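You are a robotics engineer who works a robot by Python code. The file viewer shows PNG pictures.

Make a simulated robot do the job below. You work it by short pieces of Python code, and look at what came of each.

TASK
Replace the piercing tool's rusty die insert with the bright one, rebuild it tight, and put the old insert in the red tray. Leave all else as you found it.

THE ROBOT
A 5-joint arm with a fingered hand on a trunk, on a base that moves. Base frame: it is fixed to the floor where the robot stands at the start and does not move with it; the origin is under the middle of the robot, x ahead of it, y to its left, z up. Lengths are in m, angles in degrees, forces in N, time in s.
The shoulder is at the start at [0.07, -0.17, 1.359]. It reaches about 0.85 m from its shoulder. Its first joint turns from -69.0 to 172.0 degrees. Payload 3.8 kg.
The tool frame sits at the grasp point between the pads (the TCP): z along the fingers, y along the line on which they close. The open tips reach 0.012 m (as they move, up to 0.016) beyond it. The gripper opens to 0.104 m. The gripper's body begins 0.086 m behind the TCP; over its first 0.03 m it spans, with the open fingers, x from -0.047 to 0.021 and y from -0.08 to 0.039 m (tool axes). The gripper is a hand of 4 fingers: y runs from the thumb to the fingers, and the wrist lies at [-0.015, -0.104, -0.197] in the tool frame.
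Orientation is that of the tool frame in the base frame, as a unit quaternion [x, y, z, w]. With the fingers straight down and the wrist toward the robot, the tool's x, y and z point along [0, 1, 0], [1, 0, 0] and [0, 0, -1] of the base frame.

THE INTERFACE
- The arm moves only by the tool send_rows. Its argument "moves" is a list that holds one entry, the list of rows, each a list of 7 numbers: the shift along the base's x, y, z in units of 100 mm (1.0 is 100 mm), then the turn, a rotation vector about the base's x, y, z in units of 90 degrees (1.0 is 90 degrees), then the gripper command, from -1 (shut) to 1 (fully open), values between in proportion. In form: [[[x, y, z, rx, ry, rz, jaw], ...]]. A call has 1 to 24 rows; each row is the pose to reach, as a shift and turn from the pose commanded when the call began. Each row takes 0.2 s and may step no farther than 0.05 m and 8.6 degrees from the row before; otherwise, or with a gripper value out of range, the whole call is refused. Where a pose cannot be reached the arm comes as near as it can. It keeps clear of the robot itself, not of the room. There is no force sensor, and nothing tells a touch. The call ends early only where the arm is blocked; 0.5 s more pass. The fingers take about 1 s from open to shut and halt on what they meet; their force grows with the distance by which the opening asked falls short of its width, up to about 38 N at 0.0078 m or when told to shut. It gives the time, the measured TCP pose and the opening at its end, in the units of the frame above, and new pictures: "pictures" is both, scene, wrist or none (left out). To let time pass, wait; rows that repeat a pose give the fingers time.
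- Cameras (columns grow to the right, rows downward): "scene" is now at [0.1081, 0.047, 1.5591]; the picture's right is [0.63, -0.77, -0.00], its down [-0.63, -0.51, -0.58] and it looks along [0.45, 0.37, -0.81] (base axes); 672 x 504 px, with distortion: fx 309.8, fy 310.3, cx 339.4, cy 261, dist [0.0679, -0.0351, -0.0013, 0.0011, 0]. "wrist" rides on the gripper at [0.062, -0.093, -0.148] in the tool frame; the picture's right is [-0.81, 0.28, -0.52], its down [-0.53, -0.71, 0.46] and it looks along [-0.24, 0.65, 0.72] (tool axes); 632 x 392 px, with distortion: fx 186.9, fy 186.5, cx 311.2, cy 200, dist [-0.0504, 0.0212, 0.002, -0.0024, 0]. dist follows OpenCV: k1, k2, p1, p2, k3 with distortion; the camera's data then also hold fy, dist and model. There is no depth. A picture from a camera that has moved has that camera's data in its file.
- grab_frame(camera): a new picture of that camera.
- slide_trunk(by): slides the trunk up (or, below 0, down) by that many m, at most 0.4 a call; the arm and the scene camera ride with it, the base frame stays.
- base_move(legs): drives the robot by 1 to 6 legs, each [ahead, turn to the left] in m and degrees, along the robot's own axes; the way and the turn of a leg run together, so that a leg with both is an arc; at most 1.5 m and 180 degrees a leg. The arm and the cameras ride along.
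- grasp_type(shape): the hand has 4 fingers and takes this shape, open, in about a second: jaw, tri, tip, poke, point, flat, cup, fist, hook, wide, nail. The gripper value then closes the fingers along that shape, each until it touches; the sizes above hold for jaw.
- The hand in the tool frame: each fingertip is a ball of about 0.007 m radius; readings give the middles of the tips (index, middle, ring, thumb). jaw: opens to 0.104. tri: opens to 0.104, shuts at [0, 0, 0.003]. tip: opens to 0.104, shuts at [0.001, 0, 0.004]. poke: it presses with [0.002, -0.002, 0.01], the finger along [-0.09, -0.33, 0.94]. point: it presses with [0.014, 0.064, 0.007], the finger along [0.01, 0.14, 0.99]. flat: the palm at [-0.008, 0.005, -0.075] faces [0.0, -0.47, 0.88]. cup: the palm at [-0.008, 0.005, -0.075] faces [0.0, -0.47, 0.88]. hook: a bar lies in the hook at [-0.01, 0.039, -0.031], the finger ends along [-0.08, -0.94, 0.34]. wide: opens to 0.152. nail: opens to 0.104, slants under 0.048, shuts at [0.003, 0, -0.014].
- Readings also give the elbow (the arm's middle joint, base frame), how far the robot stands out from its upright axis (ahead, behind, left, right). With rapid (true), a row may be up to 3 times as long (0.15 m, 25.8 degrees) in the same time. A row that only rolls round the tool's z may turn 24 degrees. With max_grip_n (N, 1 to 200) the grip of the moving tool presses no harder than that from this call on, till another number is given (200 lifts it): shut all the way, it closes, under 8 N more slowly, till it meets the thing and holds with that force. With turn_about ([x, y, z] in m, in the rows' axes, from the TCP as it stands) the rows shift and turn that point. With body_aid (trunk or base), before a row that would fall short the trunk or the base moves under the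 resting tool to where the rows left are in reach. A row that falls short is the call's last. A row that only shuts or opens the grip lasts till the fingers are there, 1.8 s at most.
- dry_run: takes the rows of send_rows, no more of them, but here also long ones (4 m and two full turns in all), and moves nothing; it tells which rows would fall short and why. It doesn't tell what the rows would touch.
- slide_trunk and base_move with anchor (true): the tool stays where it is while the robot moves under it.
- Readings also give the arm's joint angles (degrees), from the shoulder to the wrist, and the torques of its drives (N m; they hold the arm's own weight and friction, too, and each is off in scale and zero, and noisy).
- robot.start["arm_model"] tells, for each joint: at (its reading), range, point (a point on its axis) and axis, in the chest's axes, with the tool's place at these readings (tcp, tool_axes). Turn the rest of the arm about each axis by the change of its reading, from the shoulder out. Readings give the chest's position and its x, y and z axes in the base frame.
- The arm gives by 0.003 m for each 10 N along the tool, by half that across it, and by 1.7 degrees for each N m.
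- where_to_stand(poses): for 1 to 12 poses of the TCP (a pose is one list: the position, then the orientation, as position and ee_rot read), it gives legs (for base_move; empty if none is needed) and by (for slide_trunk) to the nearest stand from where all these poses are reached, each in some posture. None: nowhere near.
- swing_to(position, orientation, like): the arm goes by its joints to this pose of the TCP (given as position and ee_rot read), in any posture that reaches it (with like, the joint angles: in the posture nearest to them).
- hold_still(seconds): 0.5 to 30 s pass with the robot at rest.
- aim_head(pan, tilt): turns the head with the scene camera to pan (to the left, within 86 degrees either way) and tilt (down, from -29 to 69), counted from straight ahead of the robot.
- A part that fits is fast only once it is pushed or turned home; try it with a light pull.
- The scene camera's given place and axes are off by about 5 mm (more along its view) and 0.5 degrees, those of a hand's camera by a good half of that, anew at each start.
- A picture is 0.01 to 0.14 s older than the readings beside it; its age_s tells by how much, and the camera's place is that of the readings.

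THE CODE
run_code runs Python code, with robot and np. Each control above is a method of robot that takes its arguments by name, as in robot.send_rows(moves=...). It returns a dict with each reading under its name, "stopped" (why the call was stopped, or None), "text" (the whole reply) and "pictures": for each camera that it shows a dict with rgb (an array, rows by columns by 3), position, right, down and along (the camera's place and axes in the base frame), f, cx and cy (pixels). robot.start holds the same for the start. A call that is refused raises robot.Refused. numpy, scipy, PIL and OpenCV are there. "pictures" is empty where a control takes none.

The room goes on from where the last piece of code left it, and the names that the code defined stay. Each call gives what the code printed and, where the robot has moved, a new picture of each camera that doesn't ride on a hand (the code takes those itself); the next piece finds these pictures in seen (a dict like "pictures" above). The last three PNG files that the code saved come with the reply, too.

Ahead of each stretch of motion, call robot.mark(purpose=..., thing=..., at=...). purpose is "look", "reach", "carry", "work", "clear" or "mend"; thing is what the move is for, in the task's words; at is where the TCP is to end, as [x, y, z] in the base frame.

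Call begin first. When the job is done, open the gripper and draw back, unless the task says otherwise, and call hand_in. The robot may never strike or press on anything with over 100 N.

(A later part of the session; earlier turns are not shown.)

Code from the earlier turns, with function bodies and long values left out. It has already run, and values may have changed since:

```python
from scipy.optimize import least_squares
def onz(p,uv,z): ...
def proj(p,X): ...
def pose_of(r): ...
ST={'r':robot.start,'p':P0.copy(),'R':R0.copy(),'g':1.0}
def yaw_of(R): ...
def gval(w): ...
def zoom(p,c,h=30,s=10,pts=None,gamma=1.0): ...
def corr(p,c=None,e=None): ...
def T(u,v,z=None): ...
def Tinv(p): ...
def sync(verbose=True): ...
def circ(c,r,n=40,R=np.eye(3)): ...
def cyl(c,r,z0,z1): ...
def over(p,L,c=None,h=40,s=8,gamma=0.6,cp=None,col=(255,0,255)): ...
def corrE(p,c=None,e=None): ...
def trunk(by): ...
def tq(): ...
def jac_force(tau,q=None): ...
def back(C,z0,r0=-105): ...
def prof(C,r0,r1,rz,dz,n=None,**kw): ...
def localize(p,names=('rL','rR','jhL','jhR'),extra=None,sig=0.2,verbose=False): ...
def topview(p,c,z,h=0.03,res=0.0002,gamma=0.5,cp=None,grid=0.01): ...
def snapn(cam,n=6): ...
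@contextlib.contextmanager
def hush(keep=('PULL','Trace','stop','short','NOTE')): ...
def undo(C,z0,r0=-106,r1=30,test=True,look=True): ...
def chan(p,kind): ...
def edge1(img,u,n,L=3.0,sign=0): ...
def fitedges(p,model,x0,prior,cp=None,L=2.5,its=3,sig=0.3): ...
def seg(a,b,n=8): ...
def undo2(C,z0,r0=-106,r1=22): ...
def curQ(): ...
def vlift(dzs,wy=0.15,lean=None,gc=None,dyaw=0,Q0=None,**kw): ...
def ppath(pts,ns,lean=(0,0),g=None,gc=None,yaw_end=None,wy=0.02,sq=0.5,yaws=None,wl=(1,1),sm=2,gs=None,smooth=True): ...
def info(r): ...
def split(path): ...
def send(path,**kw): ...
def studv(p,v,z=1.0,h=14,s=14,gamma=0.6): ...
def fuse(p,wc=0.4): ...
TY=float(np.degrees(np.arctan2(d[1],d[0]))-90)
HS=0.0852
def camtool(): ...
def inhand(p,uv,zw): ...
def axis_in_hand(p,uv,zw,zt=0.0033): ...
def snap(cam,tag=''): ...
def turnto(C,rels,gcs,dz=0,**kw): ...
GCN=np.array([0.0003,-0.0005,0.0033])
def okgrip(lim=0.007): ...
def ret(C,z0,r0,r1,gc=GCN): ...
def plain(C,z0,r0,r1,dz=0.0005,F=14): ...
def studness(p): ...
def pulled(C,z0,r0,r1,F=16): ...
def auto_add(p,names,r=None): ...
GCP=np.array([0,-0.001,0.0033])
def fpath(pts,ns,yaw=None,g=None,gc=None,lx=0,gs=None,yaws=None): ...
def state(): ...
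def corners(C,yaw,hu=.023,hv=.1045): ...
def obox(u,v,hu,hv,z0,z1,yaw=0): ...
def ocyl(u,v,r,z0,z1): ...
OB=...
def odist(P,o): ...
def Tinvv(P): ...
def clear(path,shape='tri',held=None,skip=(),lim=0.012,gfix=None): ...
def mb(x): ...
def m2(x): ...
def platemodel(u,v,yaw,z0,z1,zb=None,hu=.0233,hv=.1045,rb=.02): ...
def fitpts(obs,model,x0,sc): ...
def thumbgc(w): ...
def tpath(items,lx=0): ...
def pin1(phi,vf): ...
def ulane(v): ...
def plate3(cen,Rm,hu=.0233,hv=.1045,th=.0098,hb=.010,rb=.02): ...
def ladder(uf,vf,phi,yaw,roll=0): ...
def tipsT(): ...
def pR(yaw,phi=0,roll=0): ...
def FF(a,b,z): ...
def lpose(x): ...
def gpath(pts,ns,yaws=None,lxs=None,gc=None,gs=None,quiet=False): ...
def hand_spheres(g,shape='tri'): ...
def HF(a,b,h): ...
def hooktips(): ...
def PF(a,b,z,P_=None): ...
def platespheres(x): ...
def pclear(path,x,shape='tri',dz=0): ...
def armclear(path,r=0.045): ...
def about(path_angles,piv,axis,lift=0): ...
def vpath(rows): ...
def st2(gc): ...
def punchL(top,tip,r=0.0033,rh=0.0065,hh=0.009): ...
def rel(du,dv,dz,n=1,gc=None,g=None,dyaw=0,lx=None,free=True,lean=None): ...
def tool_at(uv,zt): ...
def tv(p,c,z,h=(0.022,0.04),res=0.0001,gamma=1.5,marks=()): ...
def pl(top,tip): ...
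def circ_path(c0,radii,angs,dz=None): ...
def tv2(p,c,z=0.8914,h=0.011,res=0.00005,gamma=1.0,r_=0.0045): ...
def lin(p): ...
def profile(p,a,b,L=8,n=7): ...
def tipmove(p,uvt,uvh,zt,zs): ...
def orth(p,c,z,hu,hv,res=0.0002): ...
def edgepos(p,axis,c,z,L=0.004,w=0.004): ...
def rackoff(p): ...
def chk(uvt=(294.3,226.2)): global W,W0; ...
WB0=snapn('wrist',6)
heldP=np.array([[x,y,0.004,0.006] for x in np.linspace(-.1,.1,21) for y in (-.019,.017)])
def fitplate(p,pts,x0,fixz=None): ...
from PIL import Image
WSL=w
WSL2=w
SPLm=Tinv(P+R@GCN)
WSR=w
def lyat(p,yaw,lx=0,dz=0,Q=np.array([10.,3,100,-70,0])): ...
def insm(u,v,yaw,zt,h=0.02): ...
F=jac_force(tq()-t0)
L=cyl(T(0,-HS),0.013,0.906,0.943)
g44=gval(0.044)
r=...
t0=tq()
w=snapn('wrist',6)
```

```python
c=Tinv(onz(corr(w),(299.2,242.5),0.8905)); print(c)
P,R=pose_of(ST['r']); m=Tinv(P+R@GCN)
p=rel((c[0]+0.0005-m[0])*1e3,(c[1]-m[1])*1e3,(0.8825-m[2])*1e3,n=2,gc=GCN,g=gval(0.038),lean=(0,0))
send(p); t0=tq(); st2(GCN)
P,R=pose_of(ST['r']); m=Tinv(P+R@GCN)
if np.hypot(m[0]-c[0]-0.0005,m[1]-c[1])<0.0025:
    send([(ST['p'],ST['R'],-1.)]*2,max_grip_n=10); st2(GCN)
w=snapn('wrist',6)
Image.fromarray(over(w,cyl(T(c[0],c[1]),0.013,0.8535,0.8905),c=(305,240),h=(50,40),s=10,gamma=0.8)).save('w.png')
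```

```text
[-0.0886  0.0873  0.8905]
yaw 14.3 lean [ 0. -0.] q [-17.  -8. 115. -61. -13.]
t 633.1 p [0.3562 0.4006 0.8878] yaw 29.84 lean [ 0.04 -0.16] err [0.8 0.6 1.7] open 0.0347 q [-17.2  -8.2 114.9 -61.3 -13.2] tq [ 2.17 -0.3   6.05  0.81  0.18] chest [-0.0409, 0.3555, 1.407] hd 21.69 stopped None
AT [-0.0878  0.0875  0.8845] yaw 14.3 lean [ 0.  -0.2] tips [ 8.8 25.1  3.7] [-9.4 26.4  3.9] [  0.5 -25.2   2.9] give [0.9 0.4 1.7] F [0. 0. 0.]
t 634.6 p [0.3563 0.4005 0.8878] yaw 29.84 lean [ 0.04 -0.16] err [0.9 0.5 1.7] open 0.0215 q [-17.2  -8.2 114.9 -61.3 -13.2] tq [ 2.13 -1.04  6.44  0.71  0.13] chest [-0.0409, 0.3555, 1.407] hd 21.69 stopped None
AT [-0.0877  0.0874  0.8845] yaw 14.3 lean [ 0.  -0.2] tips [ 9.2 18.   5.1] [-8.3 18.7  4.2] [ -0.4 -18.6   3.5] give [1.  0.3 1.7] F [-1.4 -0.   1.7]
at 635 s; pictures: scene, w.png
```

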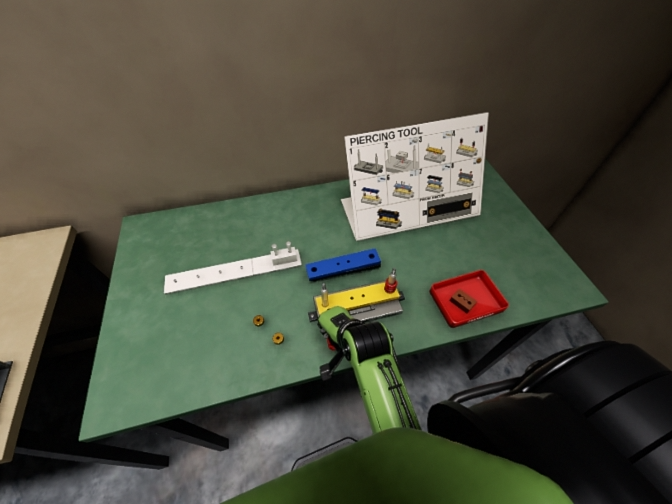

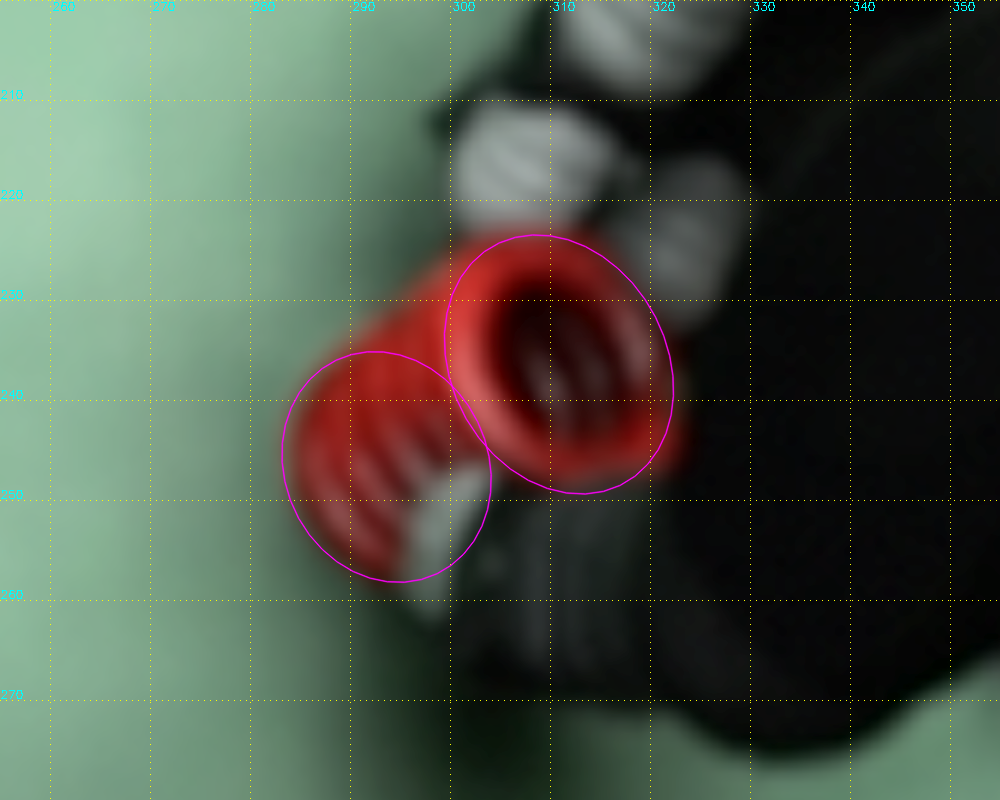

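```python
OB.pop('sprL')
robot.mark(purpose="carry",thing="left spring",at=list(map(float,T(0,HS,0.937))))
trunk(0.077); sync()
heldS2=np.array([[GCN[0],GCN[1],GCN[2]+z,0.013] for z in (0.0,0.018)])
r=ppath([T(-0.075,0.087,1.02),T(-0.045,0.086,1.048),T(-0.006,0.0855,1.05),T(0.0005,0.0853,1.04)],[2,1,2,1],lean=(0,0),gc=GCN); info(r)
clear(r['path'],held=heldS2,gfix=gval(0.024),lim=0.02)
send(r['path']); t0=tq(); st2(GCN); sync()
w=snapn('wrist',8); WSL3=w
P,R=pose_of(ST['r']); c=P+R@GCN
L=cyl(c,0.013,c[2]-0.031,c[2]+0.006)+cyl(T(0,HS),0.004,0.98,1.0)+cyl(T(0,HS),0.008,0.906,0.976)
Image.fromarray(np.hstack([over(w,L,c=(295,245),h=(40,35),s=10,gamma=0.8),zoom(WSL2,(295,245),(40,35),10,gamma=0.8)])).save('w.png')
```

```text
t 636.0 p [0.3568 0.3989 0.9634] yaw 29.84 lean [ 0.04 -0.16] err [ 1.4 -1.1  0.3] open 0.0195 q [-17.1  -8.2 114.8 -61.3 -13.2] tq [ 1.97 -0.98  7.19  0.72  0.08] chest [-0.0402, 0.3545, 1.4821] hd 21.69 stopped None
sync shift [0.2 0.1 1.2] spread [0.5 0.4 1. ] meas-cmd [ 1.1 -1.2 -0.9] rot [-0.16 -0.04  0.08]
yaw [14. 15. 15. 15. 15. 14. 14.] 
lean [0.  0.1 0.3 0.4 0.  0.2 0. ] end [0.02 0.  ] [  1.  -6. 115. -79. -10.] rot 0.7 step 0.041
clearances mm: {'studL/HELD': (np.float64(6.0), 5)}
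t 637.6 p [0.4419 0.4207 1.0426] yaw 29.59 lean [0.16 0.04] err [ 0.  -1.4 -0.7] open 0.0195 q [  0.8  -5.7 114.8 -79.1  -9.8] tq [ 6.47 -0.18  6.51  0.82  0.04] chest [-0.04, 0.3544, 1.4821] hd 21.69 stopped None
AT [0.0002 0.084  1.0393] yaw 14.1 lean [0.2 0. ] tips [ 8.6 18.   4.3] [-9.1 18.   4.9] [  0.  -18.6   3.2] give [-0.3 -1.3 -0.7] F [0. 0. 0.]
sync shift [-0.1 -0.1 -0. ] spread [0.5 0.3 1. ] meas-cmd [ 0.1 -1.3 -0.7] rot [-0.03  0.14  0.19]
at 638 s; pictures: scene, w.png
```

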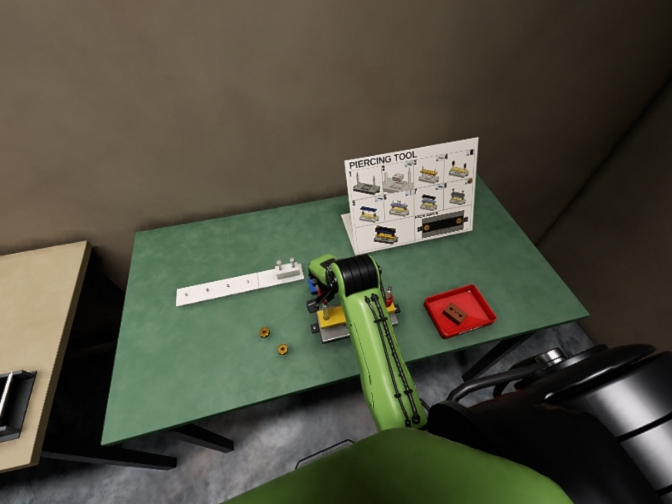

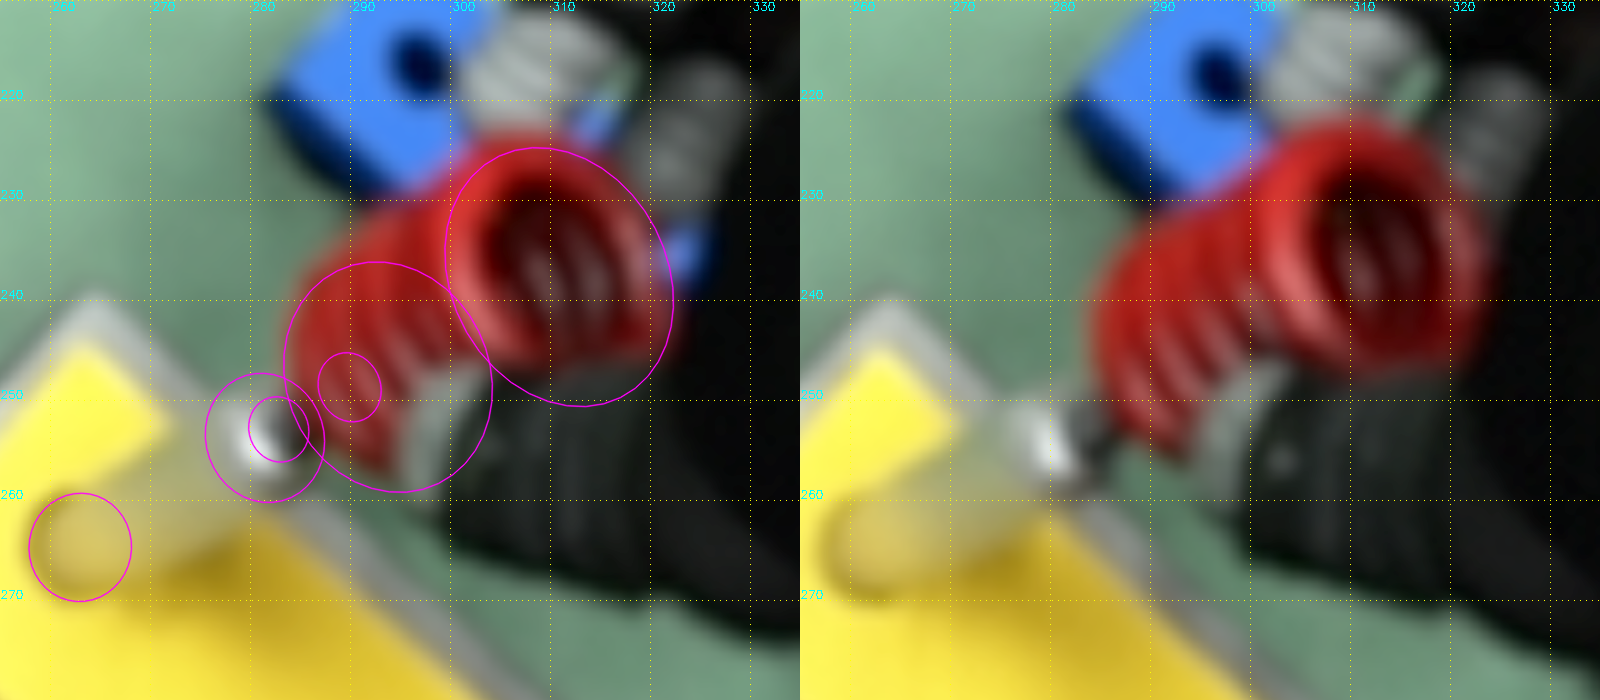

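```python
t0=tq()
trunk(-0.036); st2(GCN)
w=snapn('wrist',8)
P,R=pose_of(ST['r']); c=P+R@GCN
L=cyl(c,0.013,c[2]-0.031,c[2]+0.006)+cyl(T(0,HS),0.004,0.98,1.0)+cyl(T(0,HS),0.008,0.906,0.976)
Image.fromarray(over(w,L,c=(295,245),h=(40,35),s=12,gamma=0.8)).save('w.png')
```

```text
t 638.7 p [0.4409 0.4215 1.0074] yaw 29.59 lean [ 0.1  -0.06] err [-0.9 -0.5  0.1] open 0.0195 q [  0.6  -5.8 114.9 -79.   -9.8] tq [ 7.03 -0.48  6.49  0.98  0.14] chest [-0.0408, 0.355, 1.4464] hd 21.69 stopped None
AT [-0.0006  0.085   1.0041] yaw 14.1 lean [ 0.1 -0.1] tips [ 8.6 18.   4.3] [-9.1 18.   4.9] [  0.  -18.6   3.2] give [-1.  -0.2  0.1] F [ 0.5  1.6 -0.1]
at 639 s; pictures: scene, w.png
```

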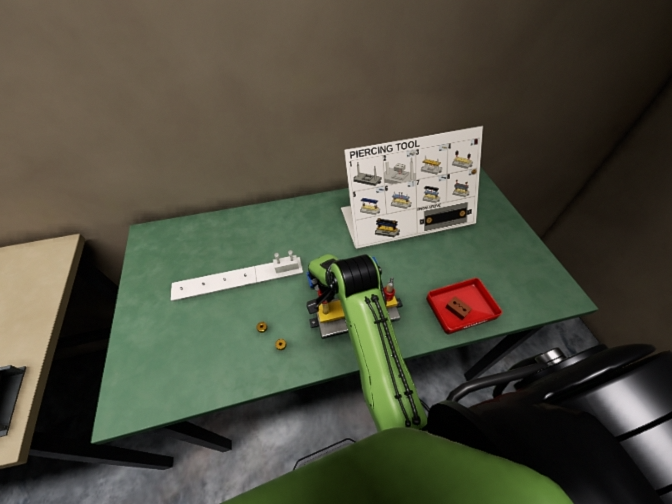

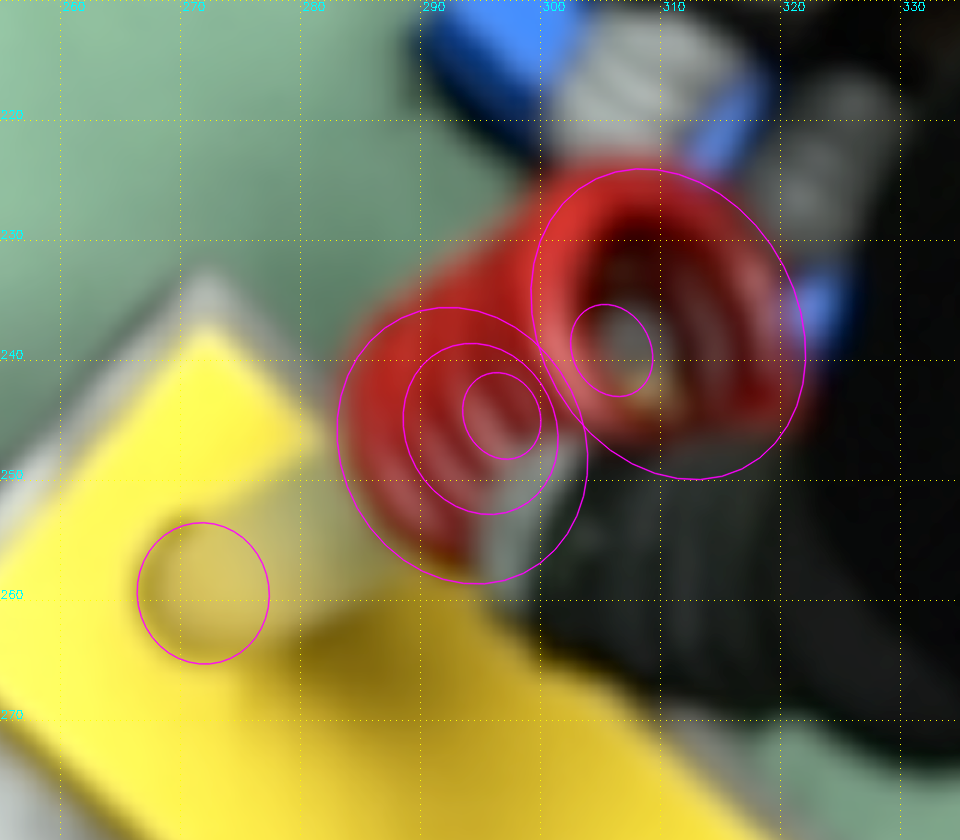

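```python
trunk(-0.012); st2(GCN)
F=jac_force(tq()-t0)
if F[2]>-4:
    trunk(-0.055); st2(GCN)
w=snapn('wrist',8)
L=cyl(T(0,HS),0.013,0.906,0.943)
Image.fromarray(np.hstack([over(w,L,c=(305,240),h=(40,35),s=10,gamma=0.8),over(WSL,L,c=(305,240),h=(40,35),s=10,gamma=0.8)])).save('w.png')
```

```text
t 639.5 p [0.4419 0.4212 0.9943] yaw 29.59 lean [0.16 0.04] err [ 0.1 -0.8 -1. ] open 0.0194 q [  0.7  -5.7 114.9 -79.1  -9.8] tq [6.96 0.   6.53 1.27 0.07] chest [-0.0418, 0.3535, 1.4357] hd 21.69 stopped None
AT [0.0003 0.0844 0.991 ] yaw 14.1 lean [0.2 0. ] tips [ 8.3 18.4  4.1] [-9.1 18.   4.9] [  0.  -18.6   3.2] give [-0.1 -0.8 -1. ] F [ 2.3  0.9 -0.8]
t 640.7 p [0.4405 0.4218 0.942 ] yaw 29.59 lean [-0.06 -0.1 ] err [-1.3 -0.2  1.7] open 0.0195 q [  0.6  -5.7 115.2 -79.2  -9.8] tq [ 4.68 -0.26  4.14  0.73  0.09] chest [-0.0412, 0.3545, 1.3802] hd 21.69 stopped None
AT [-0.0009  0.0854  0.9387] yaw 14.1 lean [-0.1 -0.1] tips [ 8.3 18.4  4.1] [-8.8 16.9  2.9] [  0.  -18.6   3.2] give [-1.3  0.2  1.7] F [ 2.4  2.6 -7.3]
at 641 s; pictures: scene, w.png
```

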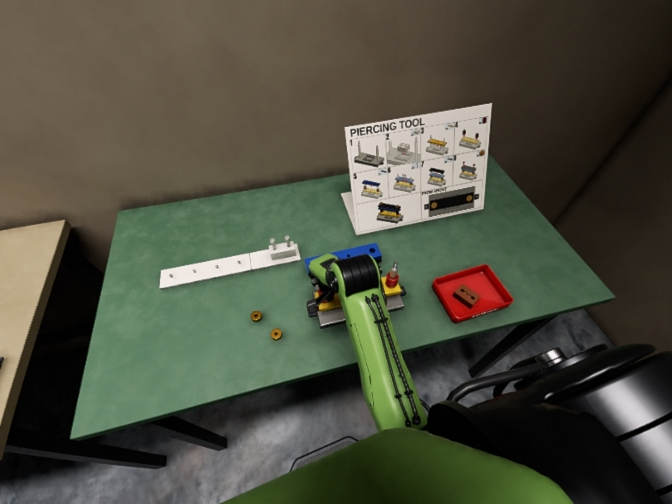

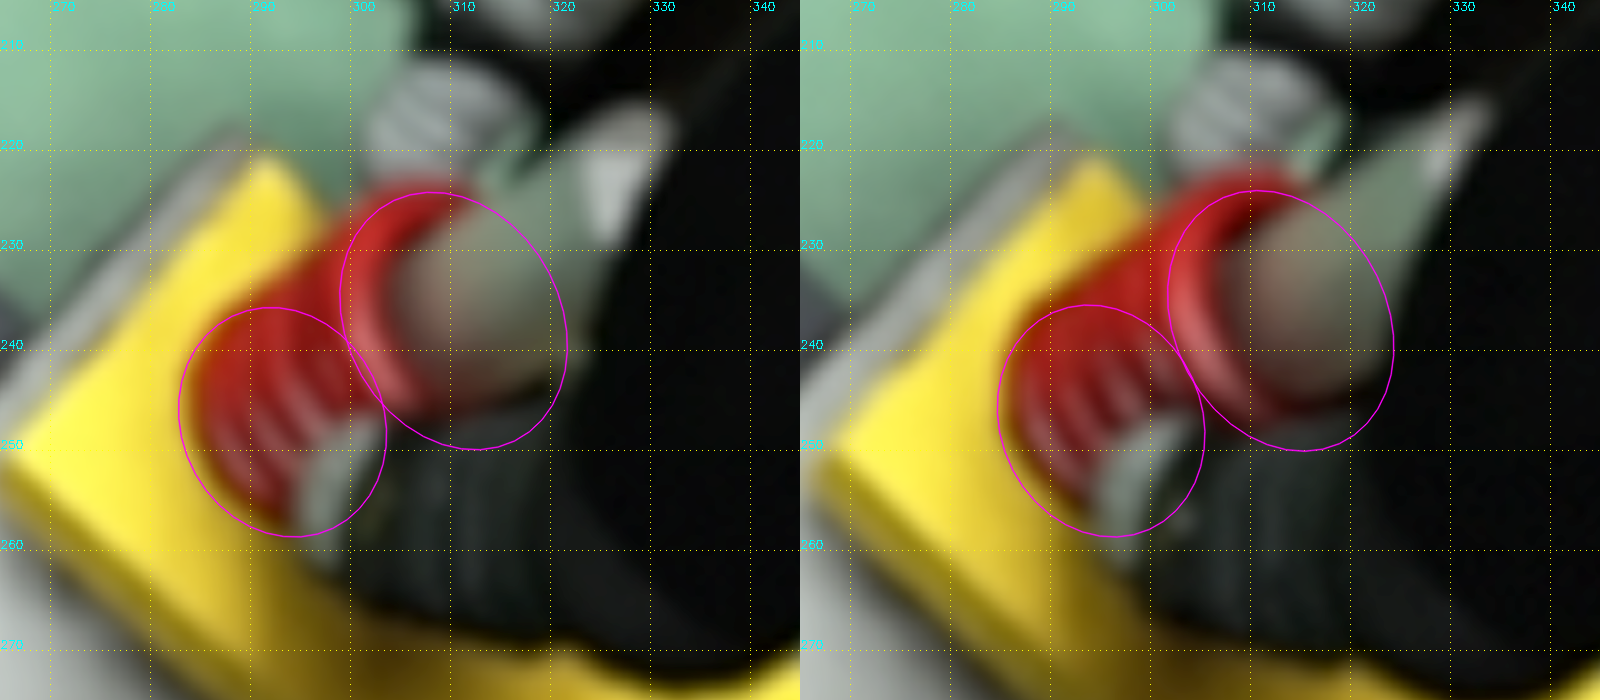

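```python
sync(); OB['sprL']=('c',0,HS,0.0135,0.9,0.945)
path=gpath([T(0,HS,0.995),T(0.001,HS,1.022),T(0.03,0.078,1.034),T(0.095,0.035,0.99),T(0.124,0.009,0.935),T(0.129,0.0055,0.90)],[2,1,1,3,2,2],yaws=[14.5,14.5,13,6,1.5,1.2],lxs=[0,0,0,-0.5,-1,-1],gc=GCP,gs=[g44,g44,gval(0.048),gval(0.058),gval(0.062),gval(0.062)])
clear(path,lim=0.02); armclear(path)
```

```text
sync shift [ 0.1 -0.  -0.8] spread [0.4 0.3 0.7] meas-cmd [-1.4 -0.1  2.5] rot [-0.05 -0.12  0.19]
yaw [14.2 14.5 14.5 13.  10.7  8.3  6.   3.7  1.5  1.3  1.2] lx [ 0.  -0.  -0.   0.  -0.2 -0.3 -0.5 -0.8 -1.  -1.  -1. ] ly [ 0.1  0.3  0.6 -0.1 -1.2 -2.  -2.6 -2.7 -2.5 -2.5 -2.4] q [ 18.   5.  85. -65.   4.]
clearances mm: {'sprL/thumb': (np.float64(0.1), 0), 'sprL/finger': (np.float64(2.0), 0), 'pilL/thumb': (np.float64(2.0), 0), 'pilL/finger': (np.float64(5.9), 0), 'black/thumb': (np.float64(8.7), 10), 'studL/thumb': (np.float64(8.8), 0), 'black/finger': (np.float64(12.2), 10), 'studL/finger': (np.float64(15.7), 0), 'studL/curled': (np.float64(15.8), 0), 'pilL/curled': (np.float64(19.8), 0)}
forearm (np.float64(0.0743), 'studR', 10)
at 641 s; pictures: scene
```

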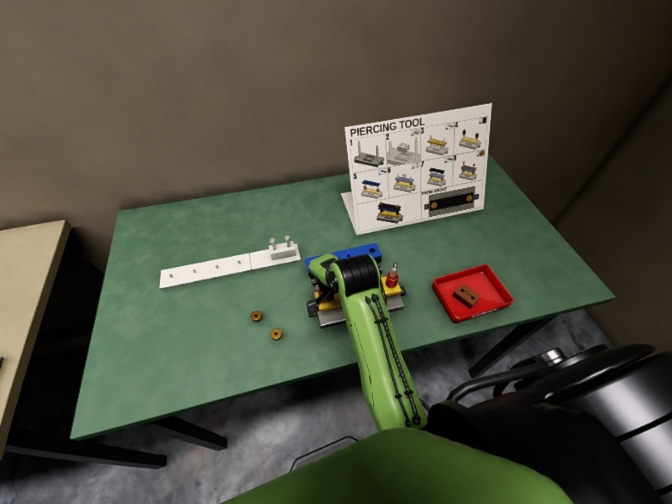

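```python
robot.mark(purpose="clear",thing="left spring",at=list(map(float,T(0,HS,1.02))))
send([(ST['p']+[0,0,0.002],ST['R'],g44)]*2)
path=gpath([T(0,HS,0.995),T(0.001,HS,1.022),T(0.03,0.078,1.034),T(0.095,0.035,0.99),T(0.124,0.009,0.935),T(0.129,0.0055,0.90)],[2,1,1,3,2,2],yaws=[14.5,14.5,13,6,1.5,1.2],lxs=[0,0,0,-0.5,-1,-1],gc=GCP,gs=[g44,g44,gval(0.048),gval(0.058),gval(0.062),gval(0.062)],quiet=True)
clear(path,lim=0.012)
robot.mark(purpose="reach",thing="blue plate",at=list(map(float,T(0.129,0.0055,0.883))))
send(path); t0=tq(); st2(GCP); sync()
w=snapn('wrist',8); WB5=w
Image.fromarray(over(w,platemodel(0.126,0.0055,1.2,0.877,0.887,hu=0.024),c=(290,240),h=(110,80),s=6,gamma=0.8)).save('w.png')
```

```text
t 641.6 p [0.441  0.4225 0.9414] yaw 29.59 lean [ 0.1  -0.06] err [-0.9  0.6 -0.1] open 0.0366 q [  0.8  -5.8 115.  -79.3  -9.8] tq [6.44 0.16 6.38 0.66 0.09] chest [-0.0415, 0.3549, 1.3806] hd 21.69 stopped None
clearances mm: {'black/thumb': (np.float64(8.7), 10), 'sprL/thumb': (np.float64(9.4), 0), 'sprL/finger': (np.float64(11.9), 0)}
t 644.3 p [0.5863 0.3821 0.9035] yaw 17.01 lean [-0.95 -2.43] err [-1.   2.2  0.2] open 0.0606 q [ 17.9   5.1  84.4 -64.7   4. ] tq [9.99 2.23 6.46 0.72 0.05] chest [-0.0411, 0.3546, 1.3806] hd 21.69 stopped None
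AT [0.1286 0.0078 0.9002] yaw 1.5 lean [-0.9 -2.4] tips [ 8. 38.  4.] [-8.4 38.5  4.3] [ -0.7 -38.9   2.9] give [-0.4  2.3  0.2] F [0. 0. 0.]
sync shift [-0.4  0.2  0.4] spread [0.2 0.9 0.4] meas-cmd [-0.6  2.  -0.2] rot [-0.03  0.05  0.31]
at 644 s; pictures: scene, w.png
```

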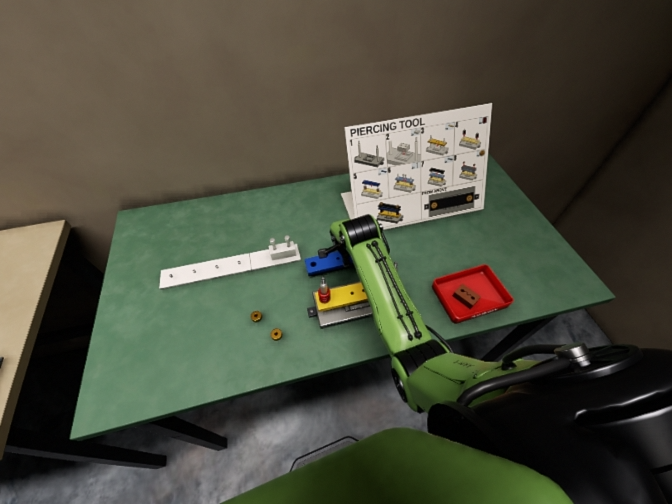

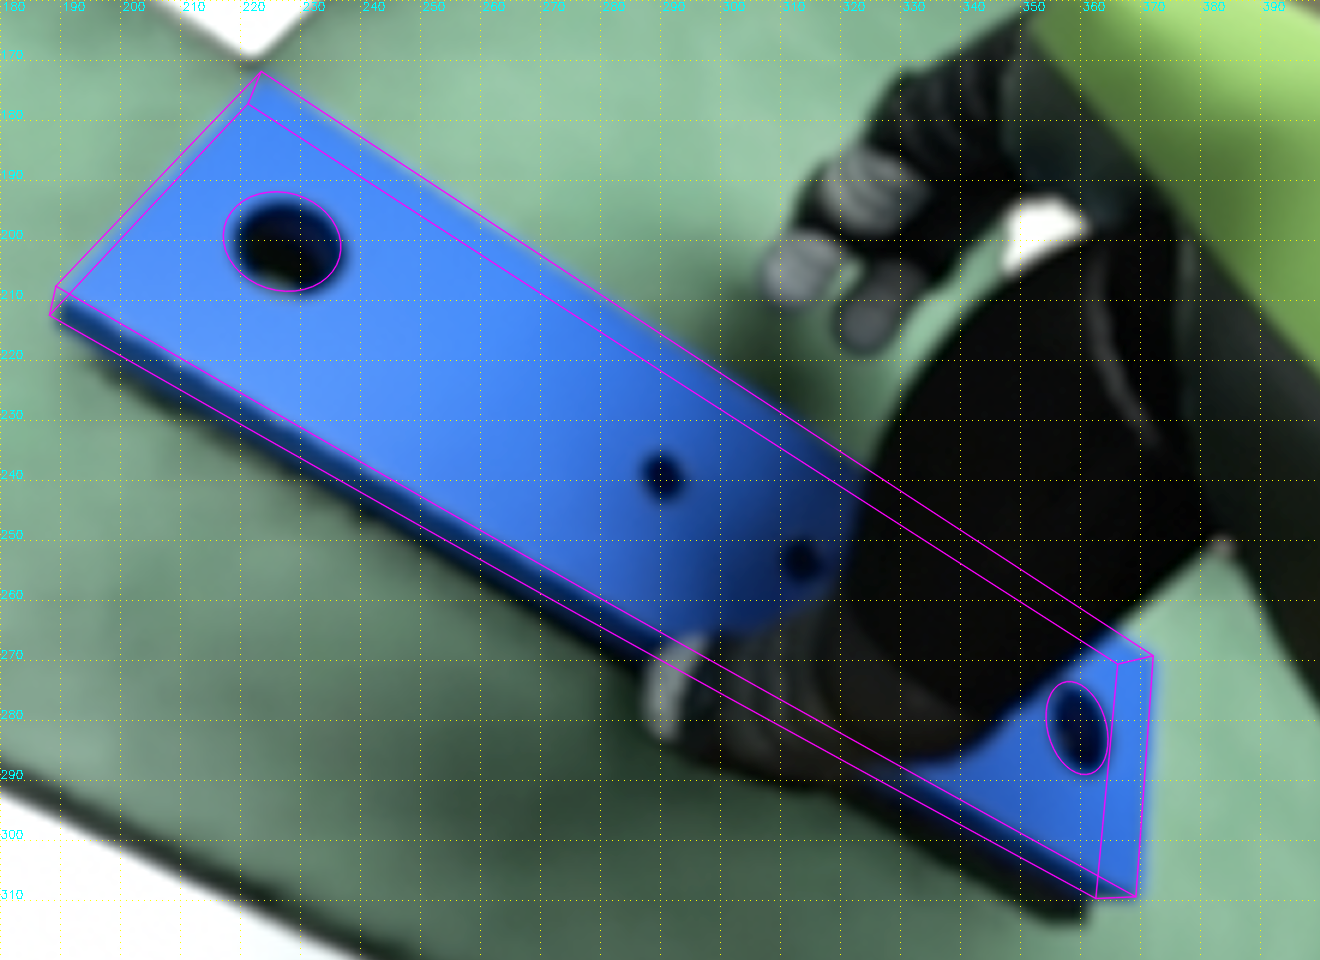

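```python
xy=fitplate(w,[((228.2,201.3),(0,HS,0)),((359.8,281.2),(0,-HS,0)),((290.5,239.3),(0,0.015,0)),((313.5,253.5),(0,-0.015,0))],[0.126,0.0056,0.887,1.2,0])
p=gpath([T(xy[0]+0.002,xy[1]-0.0005,0.8815)],[2],yaws=xy[3],lxs=-1,gc=GCP,gs=gval(0.058))
send(p); t0=tq(); st2(GCP)
```

```text
[0.1261 0.0041 0.8865 1.562  0.2531] [ 0.   0.   0.1  0.1 -0.   0.1 -0.  -0.2  0.1]
yaw [1.4 1.6] lx [-1. -1.] ly [-2.5 -2.7] q [ 17.   5.  81. -61.   4.]
t 645.2 p [0.5867 0.378  0.8842] yaw 16.86 lean [-1.02 -2.53] err [-0.2  0.1 -0.6] open 0.0576 q [ 17.3   5.3  81.2 -60.9   4.1] tq [10.9   2.75  6.03  0.79  0.08] chest [-0.0416, 0.3548, 1.3806] hd 21.69 stopped None
AT [0.1279 0.0038 0.8809] yaw 1.4 lean [-1.  -2.5] tips [ 8.9 36.4  3.7] [-8.7 36.1  3.8] [  0.3 -37.4   2.2] give [-0.2  0.2 -0.6] F [0. 0. 0.]
at 645 s; pictures: scene
```

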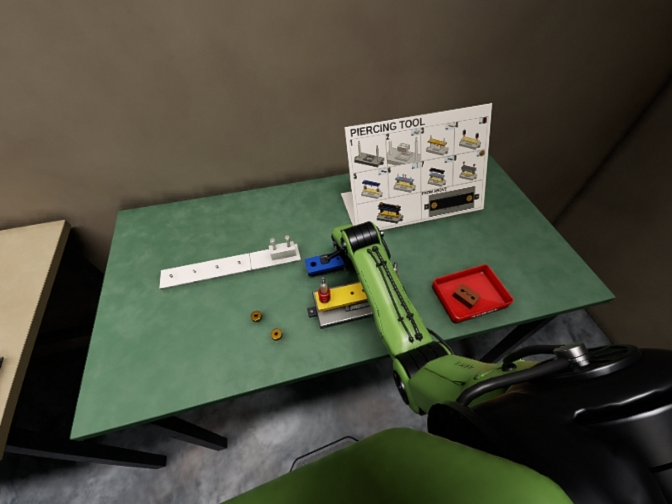

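```python
p=rel(0,0.3,1.0,n=1,gc=GCP,g=gval(0.052),free=False)
send(p+[(p[-1][0],p[-1][1],-1.)]*2,max_grip_n=20); st2(GCP)
f=np.array(ST['r']['fingertips'])*1000
if abs(f[0][1]-f[1][1])<3:
    robot.mark(purpose="carry",thing="blue plate",at=list(map(float,T(0.002,0,0.955))))
    trunk(0.02); st2(GCP)
w=snapn('wrist',6); WB6=w
Image.fromarray(zoom(w,(290,240),(110,80),6,gamma=0.8)).save('w.png')
```

```text
yaw 1.6 lean [-1.  -2.7] q [ 17.   5.  82. -61.   4.]
t 647.0 p [0.587  0.3782 0.8842] yaw 16.85 lean [-0.93 -2.59] err [ 0.2  0.  -1.6] open 0.0391 q [ 17.4   5.3  81.4 -61.1   4.2] tq [10.67  3.54  5.91  0.58  0.02] chest [-0.0412, 0.3548, 1.3806] hd 21.69 stopped None
AT [0.1282 0.0039 0.8809] yaw 1.3 lean [-0.9 -2.6] tips [ 8.6 24.5  3.6] [-7.7 24.7  3.4] [  0.  -32.1   3.2] give [ 0.2 -0.  -1.6] F [-0.7 -1.6  0.5]
t 647.9 p [0.5868 0.3781 0.9029] yaw 17.27 lean [-0.89 -2.76] err [-0.  -0.1 -2.9] open 0.0376 q [ 17.2   5.3  81.7 -61.1   3.7] tq [15.41  3.61  9.91  1.55  0.17] chest [-0.0379, 0.3547, 1.3994] hd 21.69 stopped None
AT [0.128  0.0038 0.8996] yaw 1.8 lean [-0.9 -2.8] tips [ 8.6 24.5  3.6] [-7.7 24.7  3.4] [  0.  -32.1   3.2] give [-0.  -0.1 -2.9] F [-1.8 -1.1 10.8]
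at 648 s; pictures: scene, w.png
```

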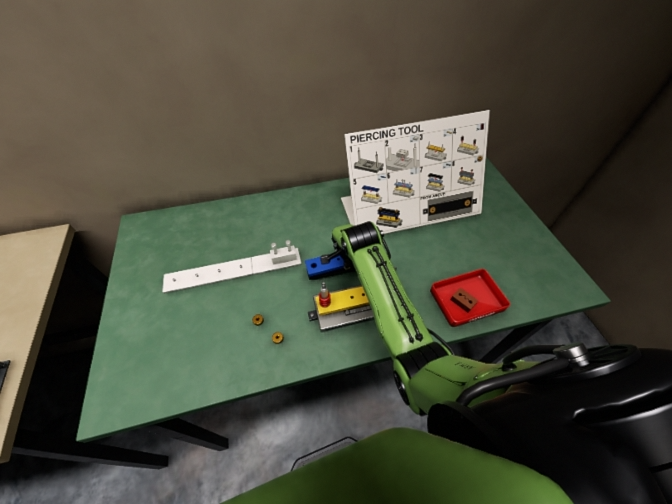

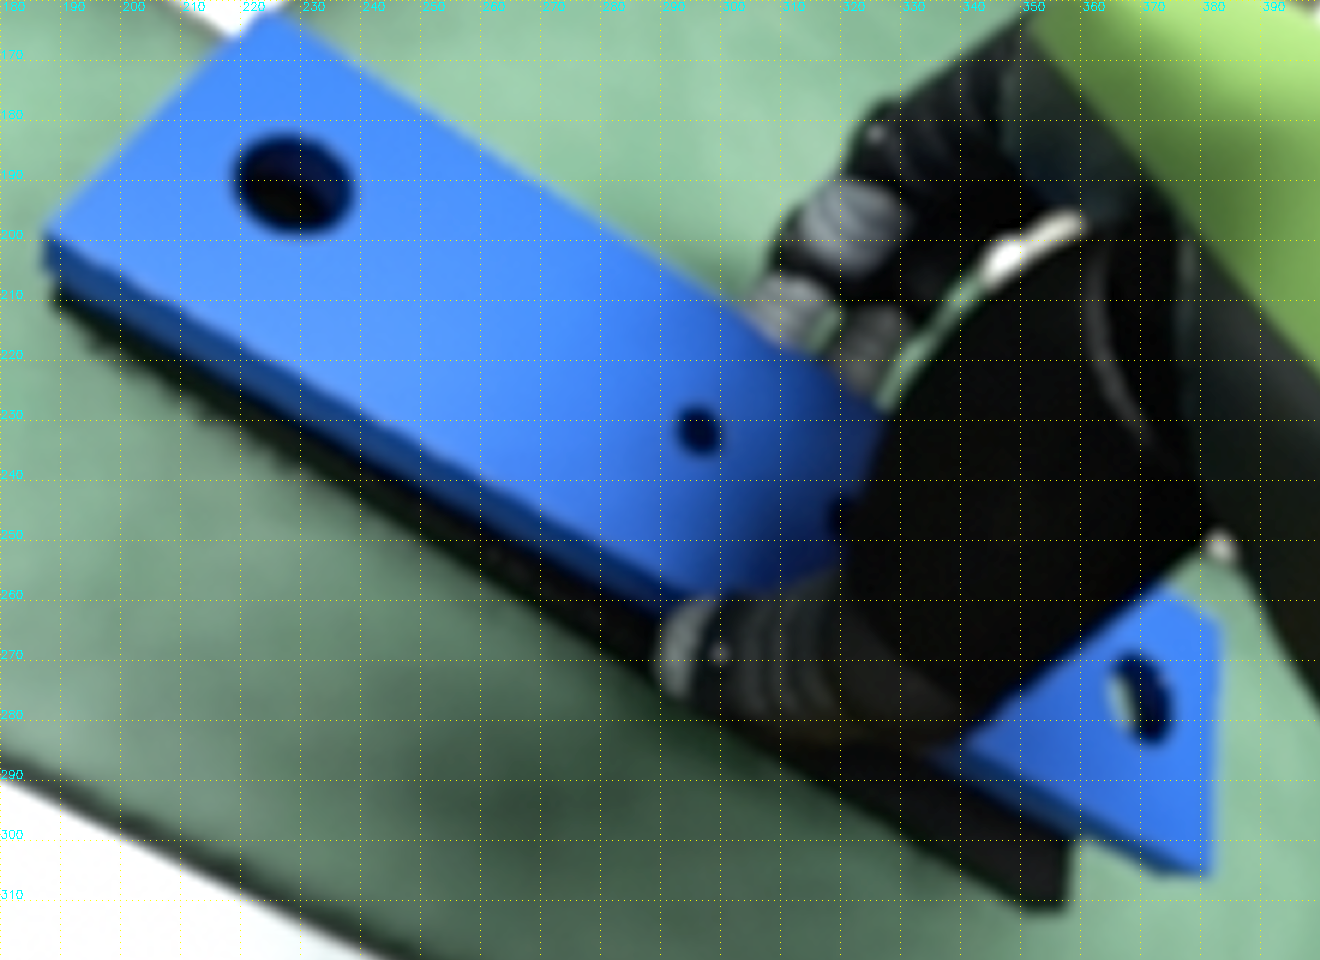

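```python
xy=fitplate(w,[((229,190.7),(0,HS,0)),((370,276.5),(0,-HS,0)),((296.5,231.8),(0,0.015,0))],[0.127,0.0056,0.905,1.6,0])
P,R=pose_of(ST['r']); c=Tinv(P+R@GCP); off=xy[:3]-c; dyw=xy[3]-(yaw_of(R)-TY); print('off',off.round(4),'dyaw',dyw)
trunk(0.085); sync()
path=gpath([T(0.11,0.003,1.025),T(0.03,0.001,1.035),T(-off[0]+0.0005,-off[1]+0.0005,1.02)],[2,3,2],yaws=[1.4,0.3-dyw,-dyw],lxs=-1,gc=GCP)
clear(path,held=heldP,gfix=gval(0.04),lim=0.02)
send(path); t0=tq(); st2(GCP); sync()
w=snapn('wrist',8); WB7=w
L=[]
for v in(HS,-HS): L+=cyl(T(0,v),0.004,0.98,1.0)
L+=[circ(T(0,0.015,0.906),0.0043),circ(T(0,-0.015,0.906),0.0043)]
Image.fromarray(over(w,L,c=(290,240),h=(110,80),s=6,gamma=0.8)).save('w.png')
```

```text
[ 0.1255  0.0047  0.9052  2.5087 -0.3533] [-0.  -0.1 -0.  -0.1  0.   0.2 -0.2]
off [-0.0026  0.0009  0.0056] dyaw 0.7455256402654147
t 649.5 p [0.5883 0.3781 0.9887] yaw 17.27 lean [-0.98 -2.69] err [ 1.5 -0.1 -2.1] open 0.0376 q [ 17.2   5.3  81.5 -60.9   3.7] tq [14.95  3.58  9.94  1.54  0.18] chest [-0.0379, 0.3566, 1.485] hd 21.69 stopped None
sync shift [ 0.3 -0.1 -1. ] spread [0.1 0.5 0.6] meas-cmd [ 1.2  0.  -1.1] rot [-0.02  0.01  0.2 ]
yaw [ 1.5  1.4  0.8  0.2 -0.4 -0.6 -0.7] lx [-1. -1. -1. -1. -1. -1. -1.] ly [-2.8 -2.9 -2.5 -2.1 -1.6 -1.4 -1.1] q [ -3.   7. 114. -73.   9.]
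clearances mm: {'studL/HELD': (np.float64(11.7), 6), 'studR/HELD': (np.float64(15.7), 6)}
t 652.0 p [0.4665 0.3407 1.0228] yaw 14.96 lean [-0.82 -1.25] err [-1.   0.2 -0.5] open 0.0363 q [ -3.    6.8 113.6 -73.3   8.9] tq [8.7  2.95 9.64 1.7  0.1 ] chest [-0.0392, 0.3549, 1.4853] hd 21.69 stopped None
AT [0.0021 0.0001 1.0195] yaw -0.5 lean [-0.8 -1.3] tips [ 8.6 24.5  3.6] [-8.8 24.8  4.2] [  0.  -32.1   3.2] give [-1.   0.4 -0.5] F [0. 0. 0.]
sync shift [-0.1  0.1  0.4] spread [0.1 0.5 0.5] meas-cmd [-0.9  0.1 -0.9] rot [-0.18  0.14  0.2 ]
at 652 s; pictures: scene, w.png
```

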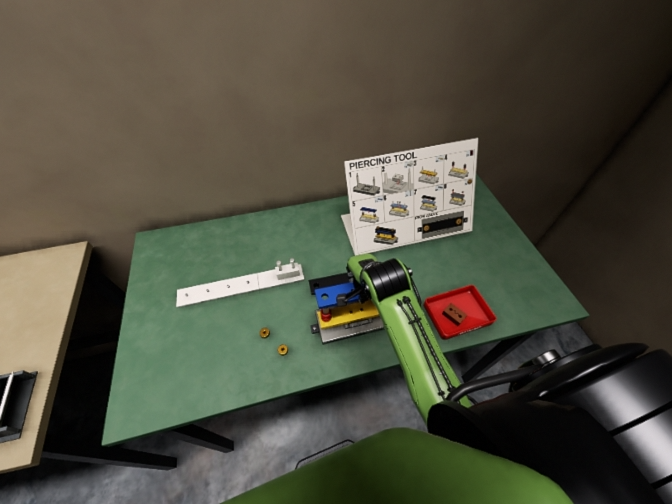

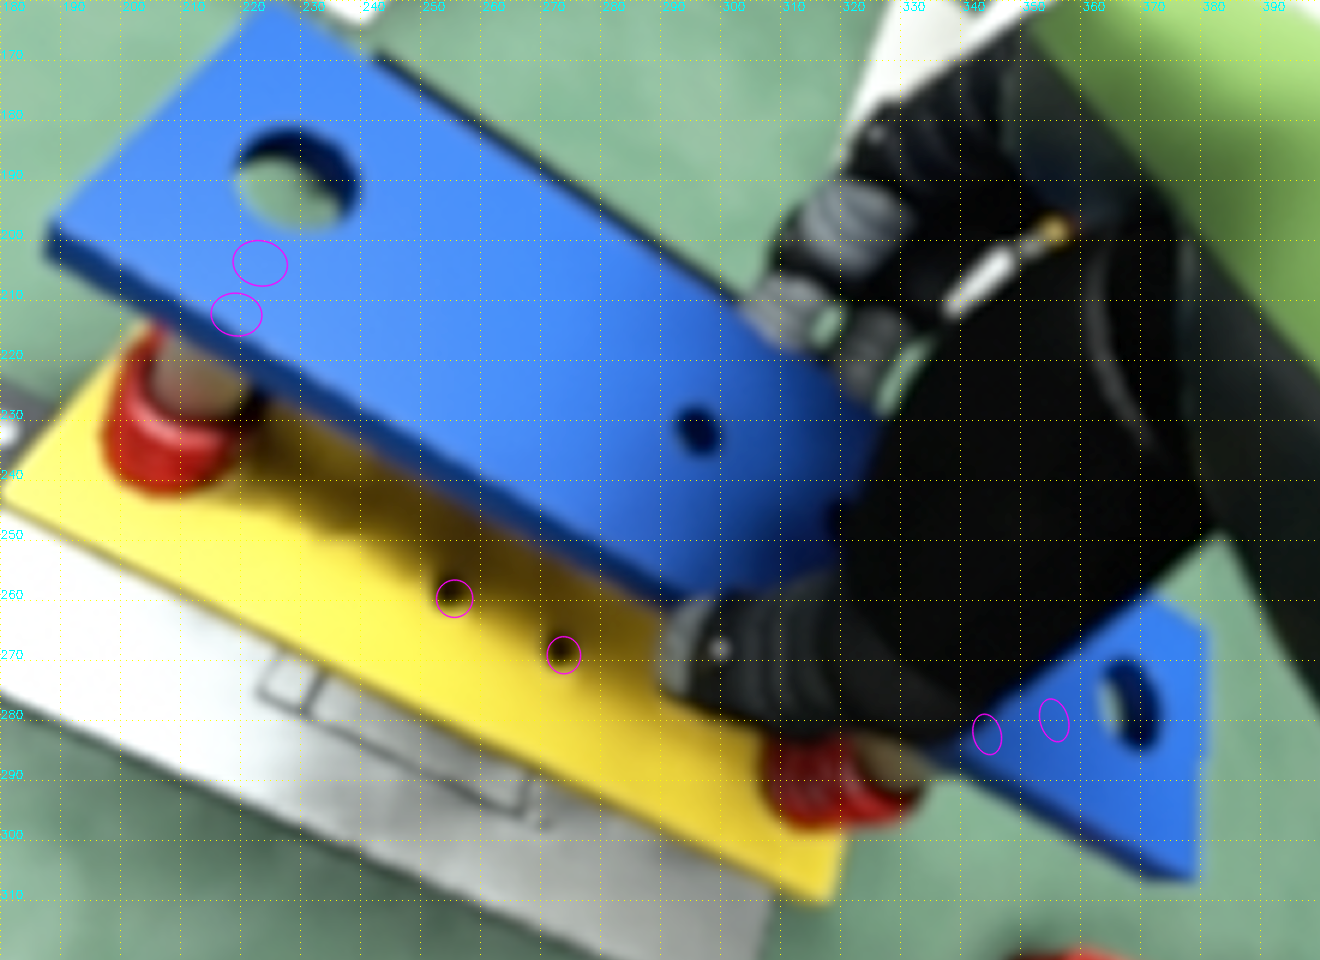

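```python
def fitplate2(p,pts,x0,wt=0.05):
    cp=corrE(p)
    def f(x): return np.r_[np.concatenate([proj(cp,T(x[0],x[1],x[2])+pR(x[3],x[4],0)@np.array(l))[0]-u for u,l in pts]),x[4]*wt]
    s=least_squares(f,x0,x_scale=[.001,.001,.001,1,1]); print(s.x.round(4),s.fun.round(1))
    x=s.x
    for s_ in(1,-1): print('  hole',Tinv(T(x[0],x[1],x[2])+pR(x[3],x[4],0)@np.array([0,s_*HS,0])).round(4))
    return x
xy=fitplate2(w,[((229.3,189.7),(0,HS,0)),((368.2,277.3),(0,-HS,0)),((296.3,231.8),(0,0.015,0))],[0,0,1.025,0,0])
fitplate2(WB6,[((229,190.7),(0,HS,0)),((370,276.5),(0,-HS,0)),((296.5,231.8),(0,0.015,0))],[0.127,0.0056,0.905,1.6,0])
fitplate2(WB0,[((232,188.5),(0,HS,0)),((371,277.5),(0,-HS,0)),((298.3,232),(0,0.015,0))],[0,0,0.96,0,0])
cp=corrE(w); print(Tinv(onz(cp,(255.3,258.7),0.906)).round(4),Tinv(onz(cp,(273.6,268.3),0.906)).round(4))
```

```text
[-0.0002  0.0005  1.0237 -0.0508  2.1825] [ 0.1 -0.1  0.1 -0.1 -0.1  0.2  0.1]
  hole [-0.0001  0.0856  1.0269]
  hole [-0.0002 -0.0847  1.0205]
[ 0.1256  0.0047  0.905   2.4027 -0.5474] [ 0.  -0.1  0.  -0.  -0.1  0.1 -0. ]
  hole [0.122  0.0898 0.9042]
  hole [ 0.1292 -0.0804  0.9058]
[-0.0011  0.0001  0.9607  0.1274  0.9401] [-0.1  0.2 -0.1  0.2  0.2 -0.4  0. ]
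  hole [-0.0013  0.0853  0.9621]
  hole [-0.0009 -0.0851  0.9593]
[0.0009 0.0161 0.906 ] [ 0.0008 -0.0141  0.906 ]
at 652 s; pictures: none, as the robot has not moved
```

```python
trunk(-0.027); st2(GCP)
w=snapn('wrist',10); WB8=w; s=snapn('scene',8)
Image.fromarray(np.hstack([zoom(w,(230,190),20,16,gamma=0.8),zoom(w,(372,277),20,16,gamma=0.8)])).save('w.png')
Image.fromarray(zoom(s,(325,295),20,16,gamma=0.8)).save('s.png')
```

```text
t 653.0 p [0.4667 0.3406 0.9971] yaw 14.97 lean [-0.96 -1.43] err [-0.7 -0.   0.4] open 0.0362 q [ -2.9   6.9 113.8 -73.5   8.9] tq [8.64 3.61 8.97 1.73 0.18] chest [-0.0396, 0.3555, 1.458] hd 21.69 stopped None
AT [ 0.0023 -0.0001  0.9938] yaw -0.5 lean [-1.  -1.4] tips [ 8.6 24.5  3.6] [-8.8 24.8  4.2] [  0.  -32.1   3.2] give [-0.7  0.2  0.4] F [ 1.7  0.1 -2.1]
at 653 s; pictures: scene, w.png, s.png
```

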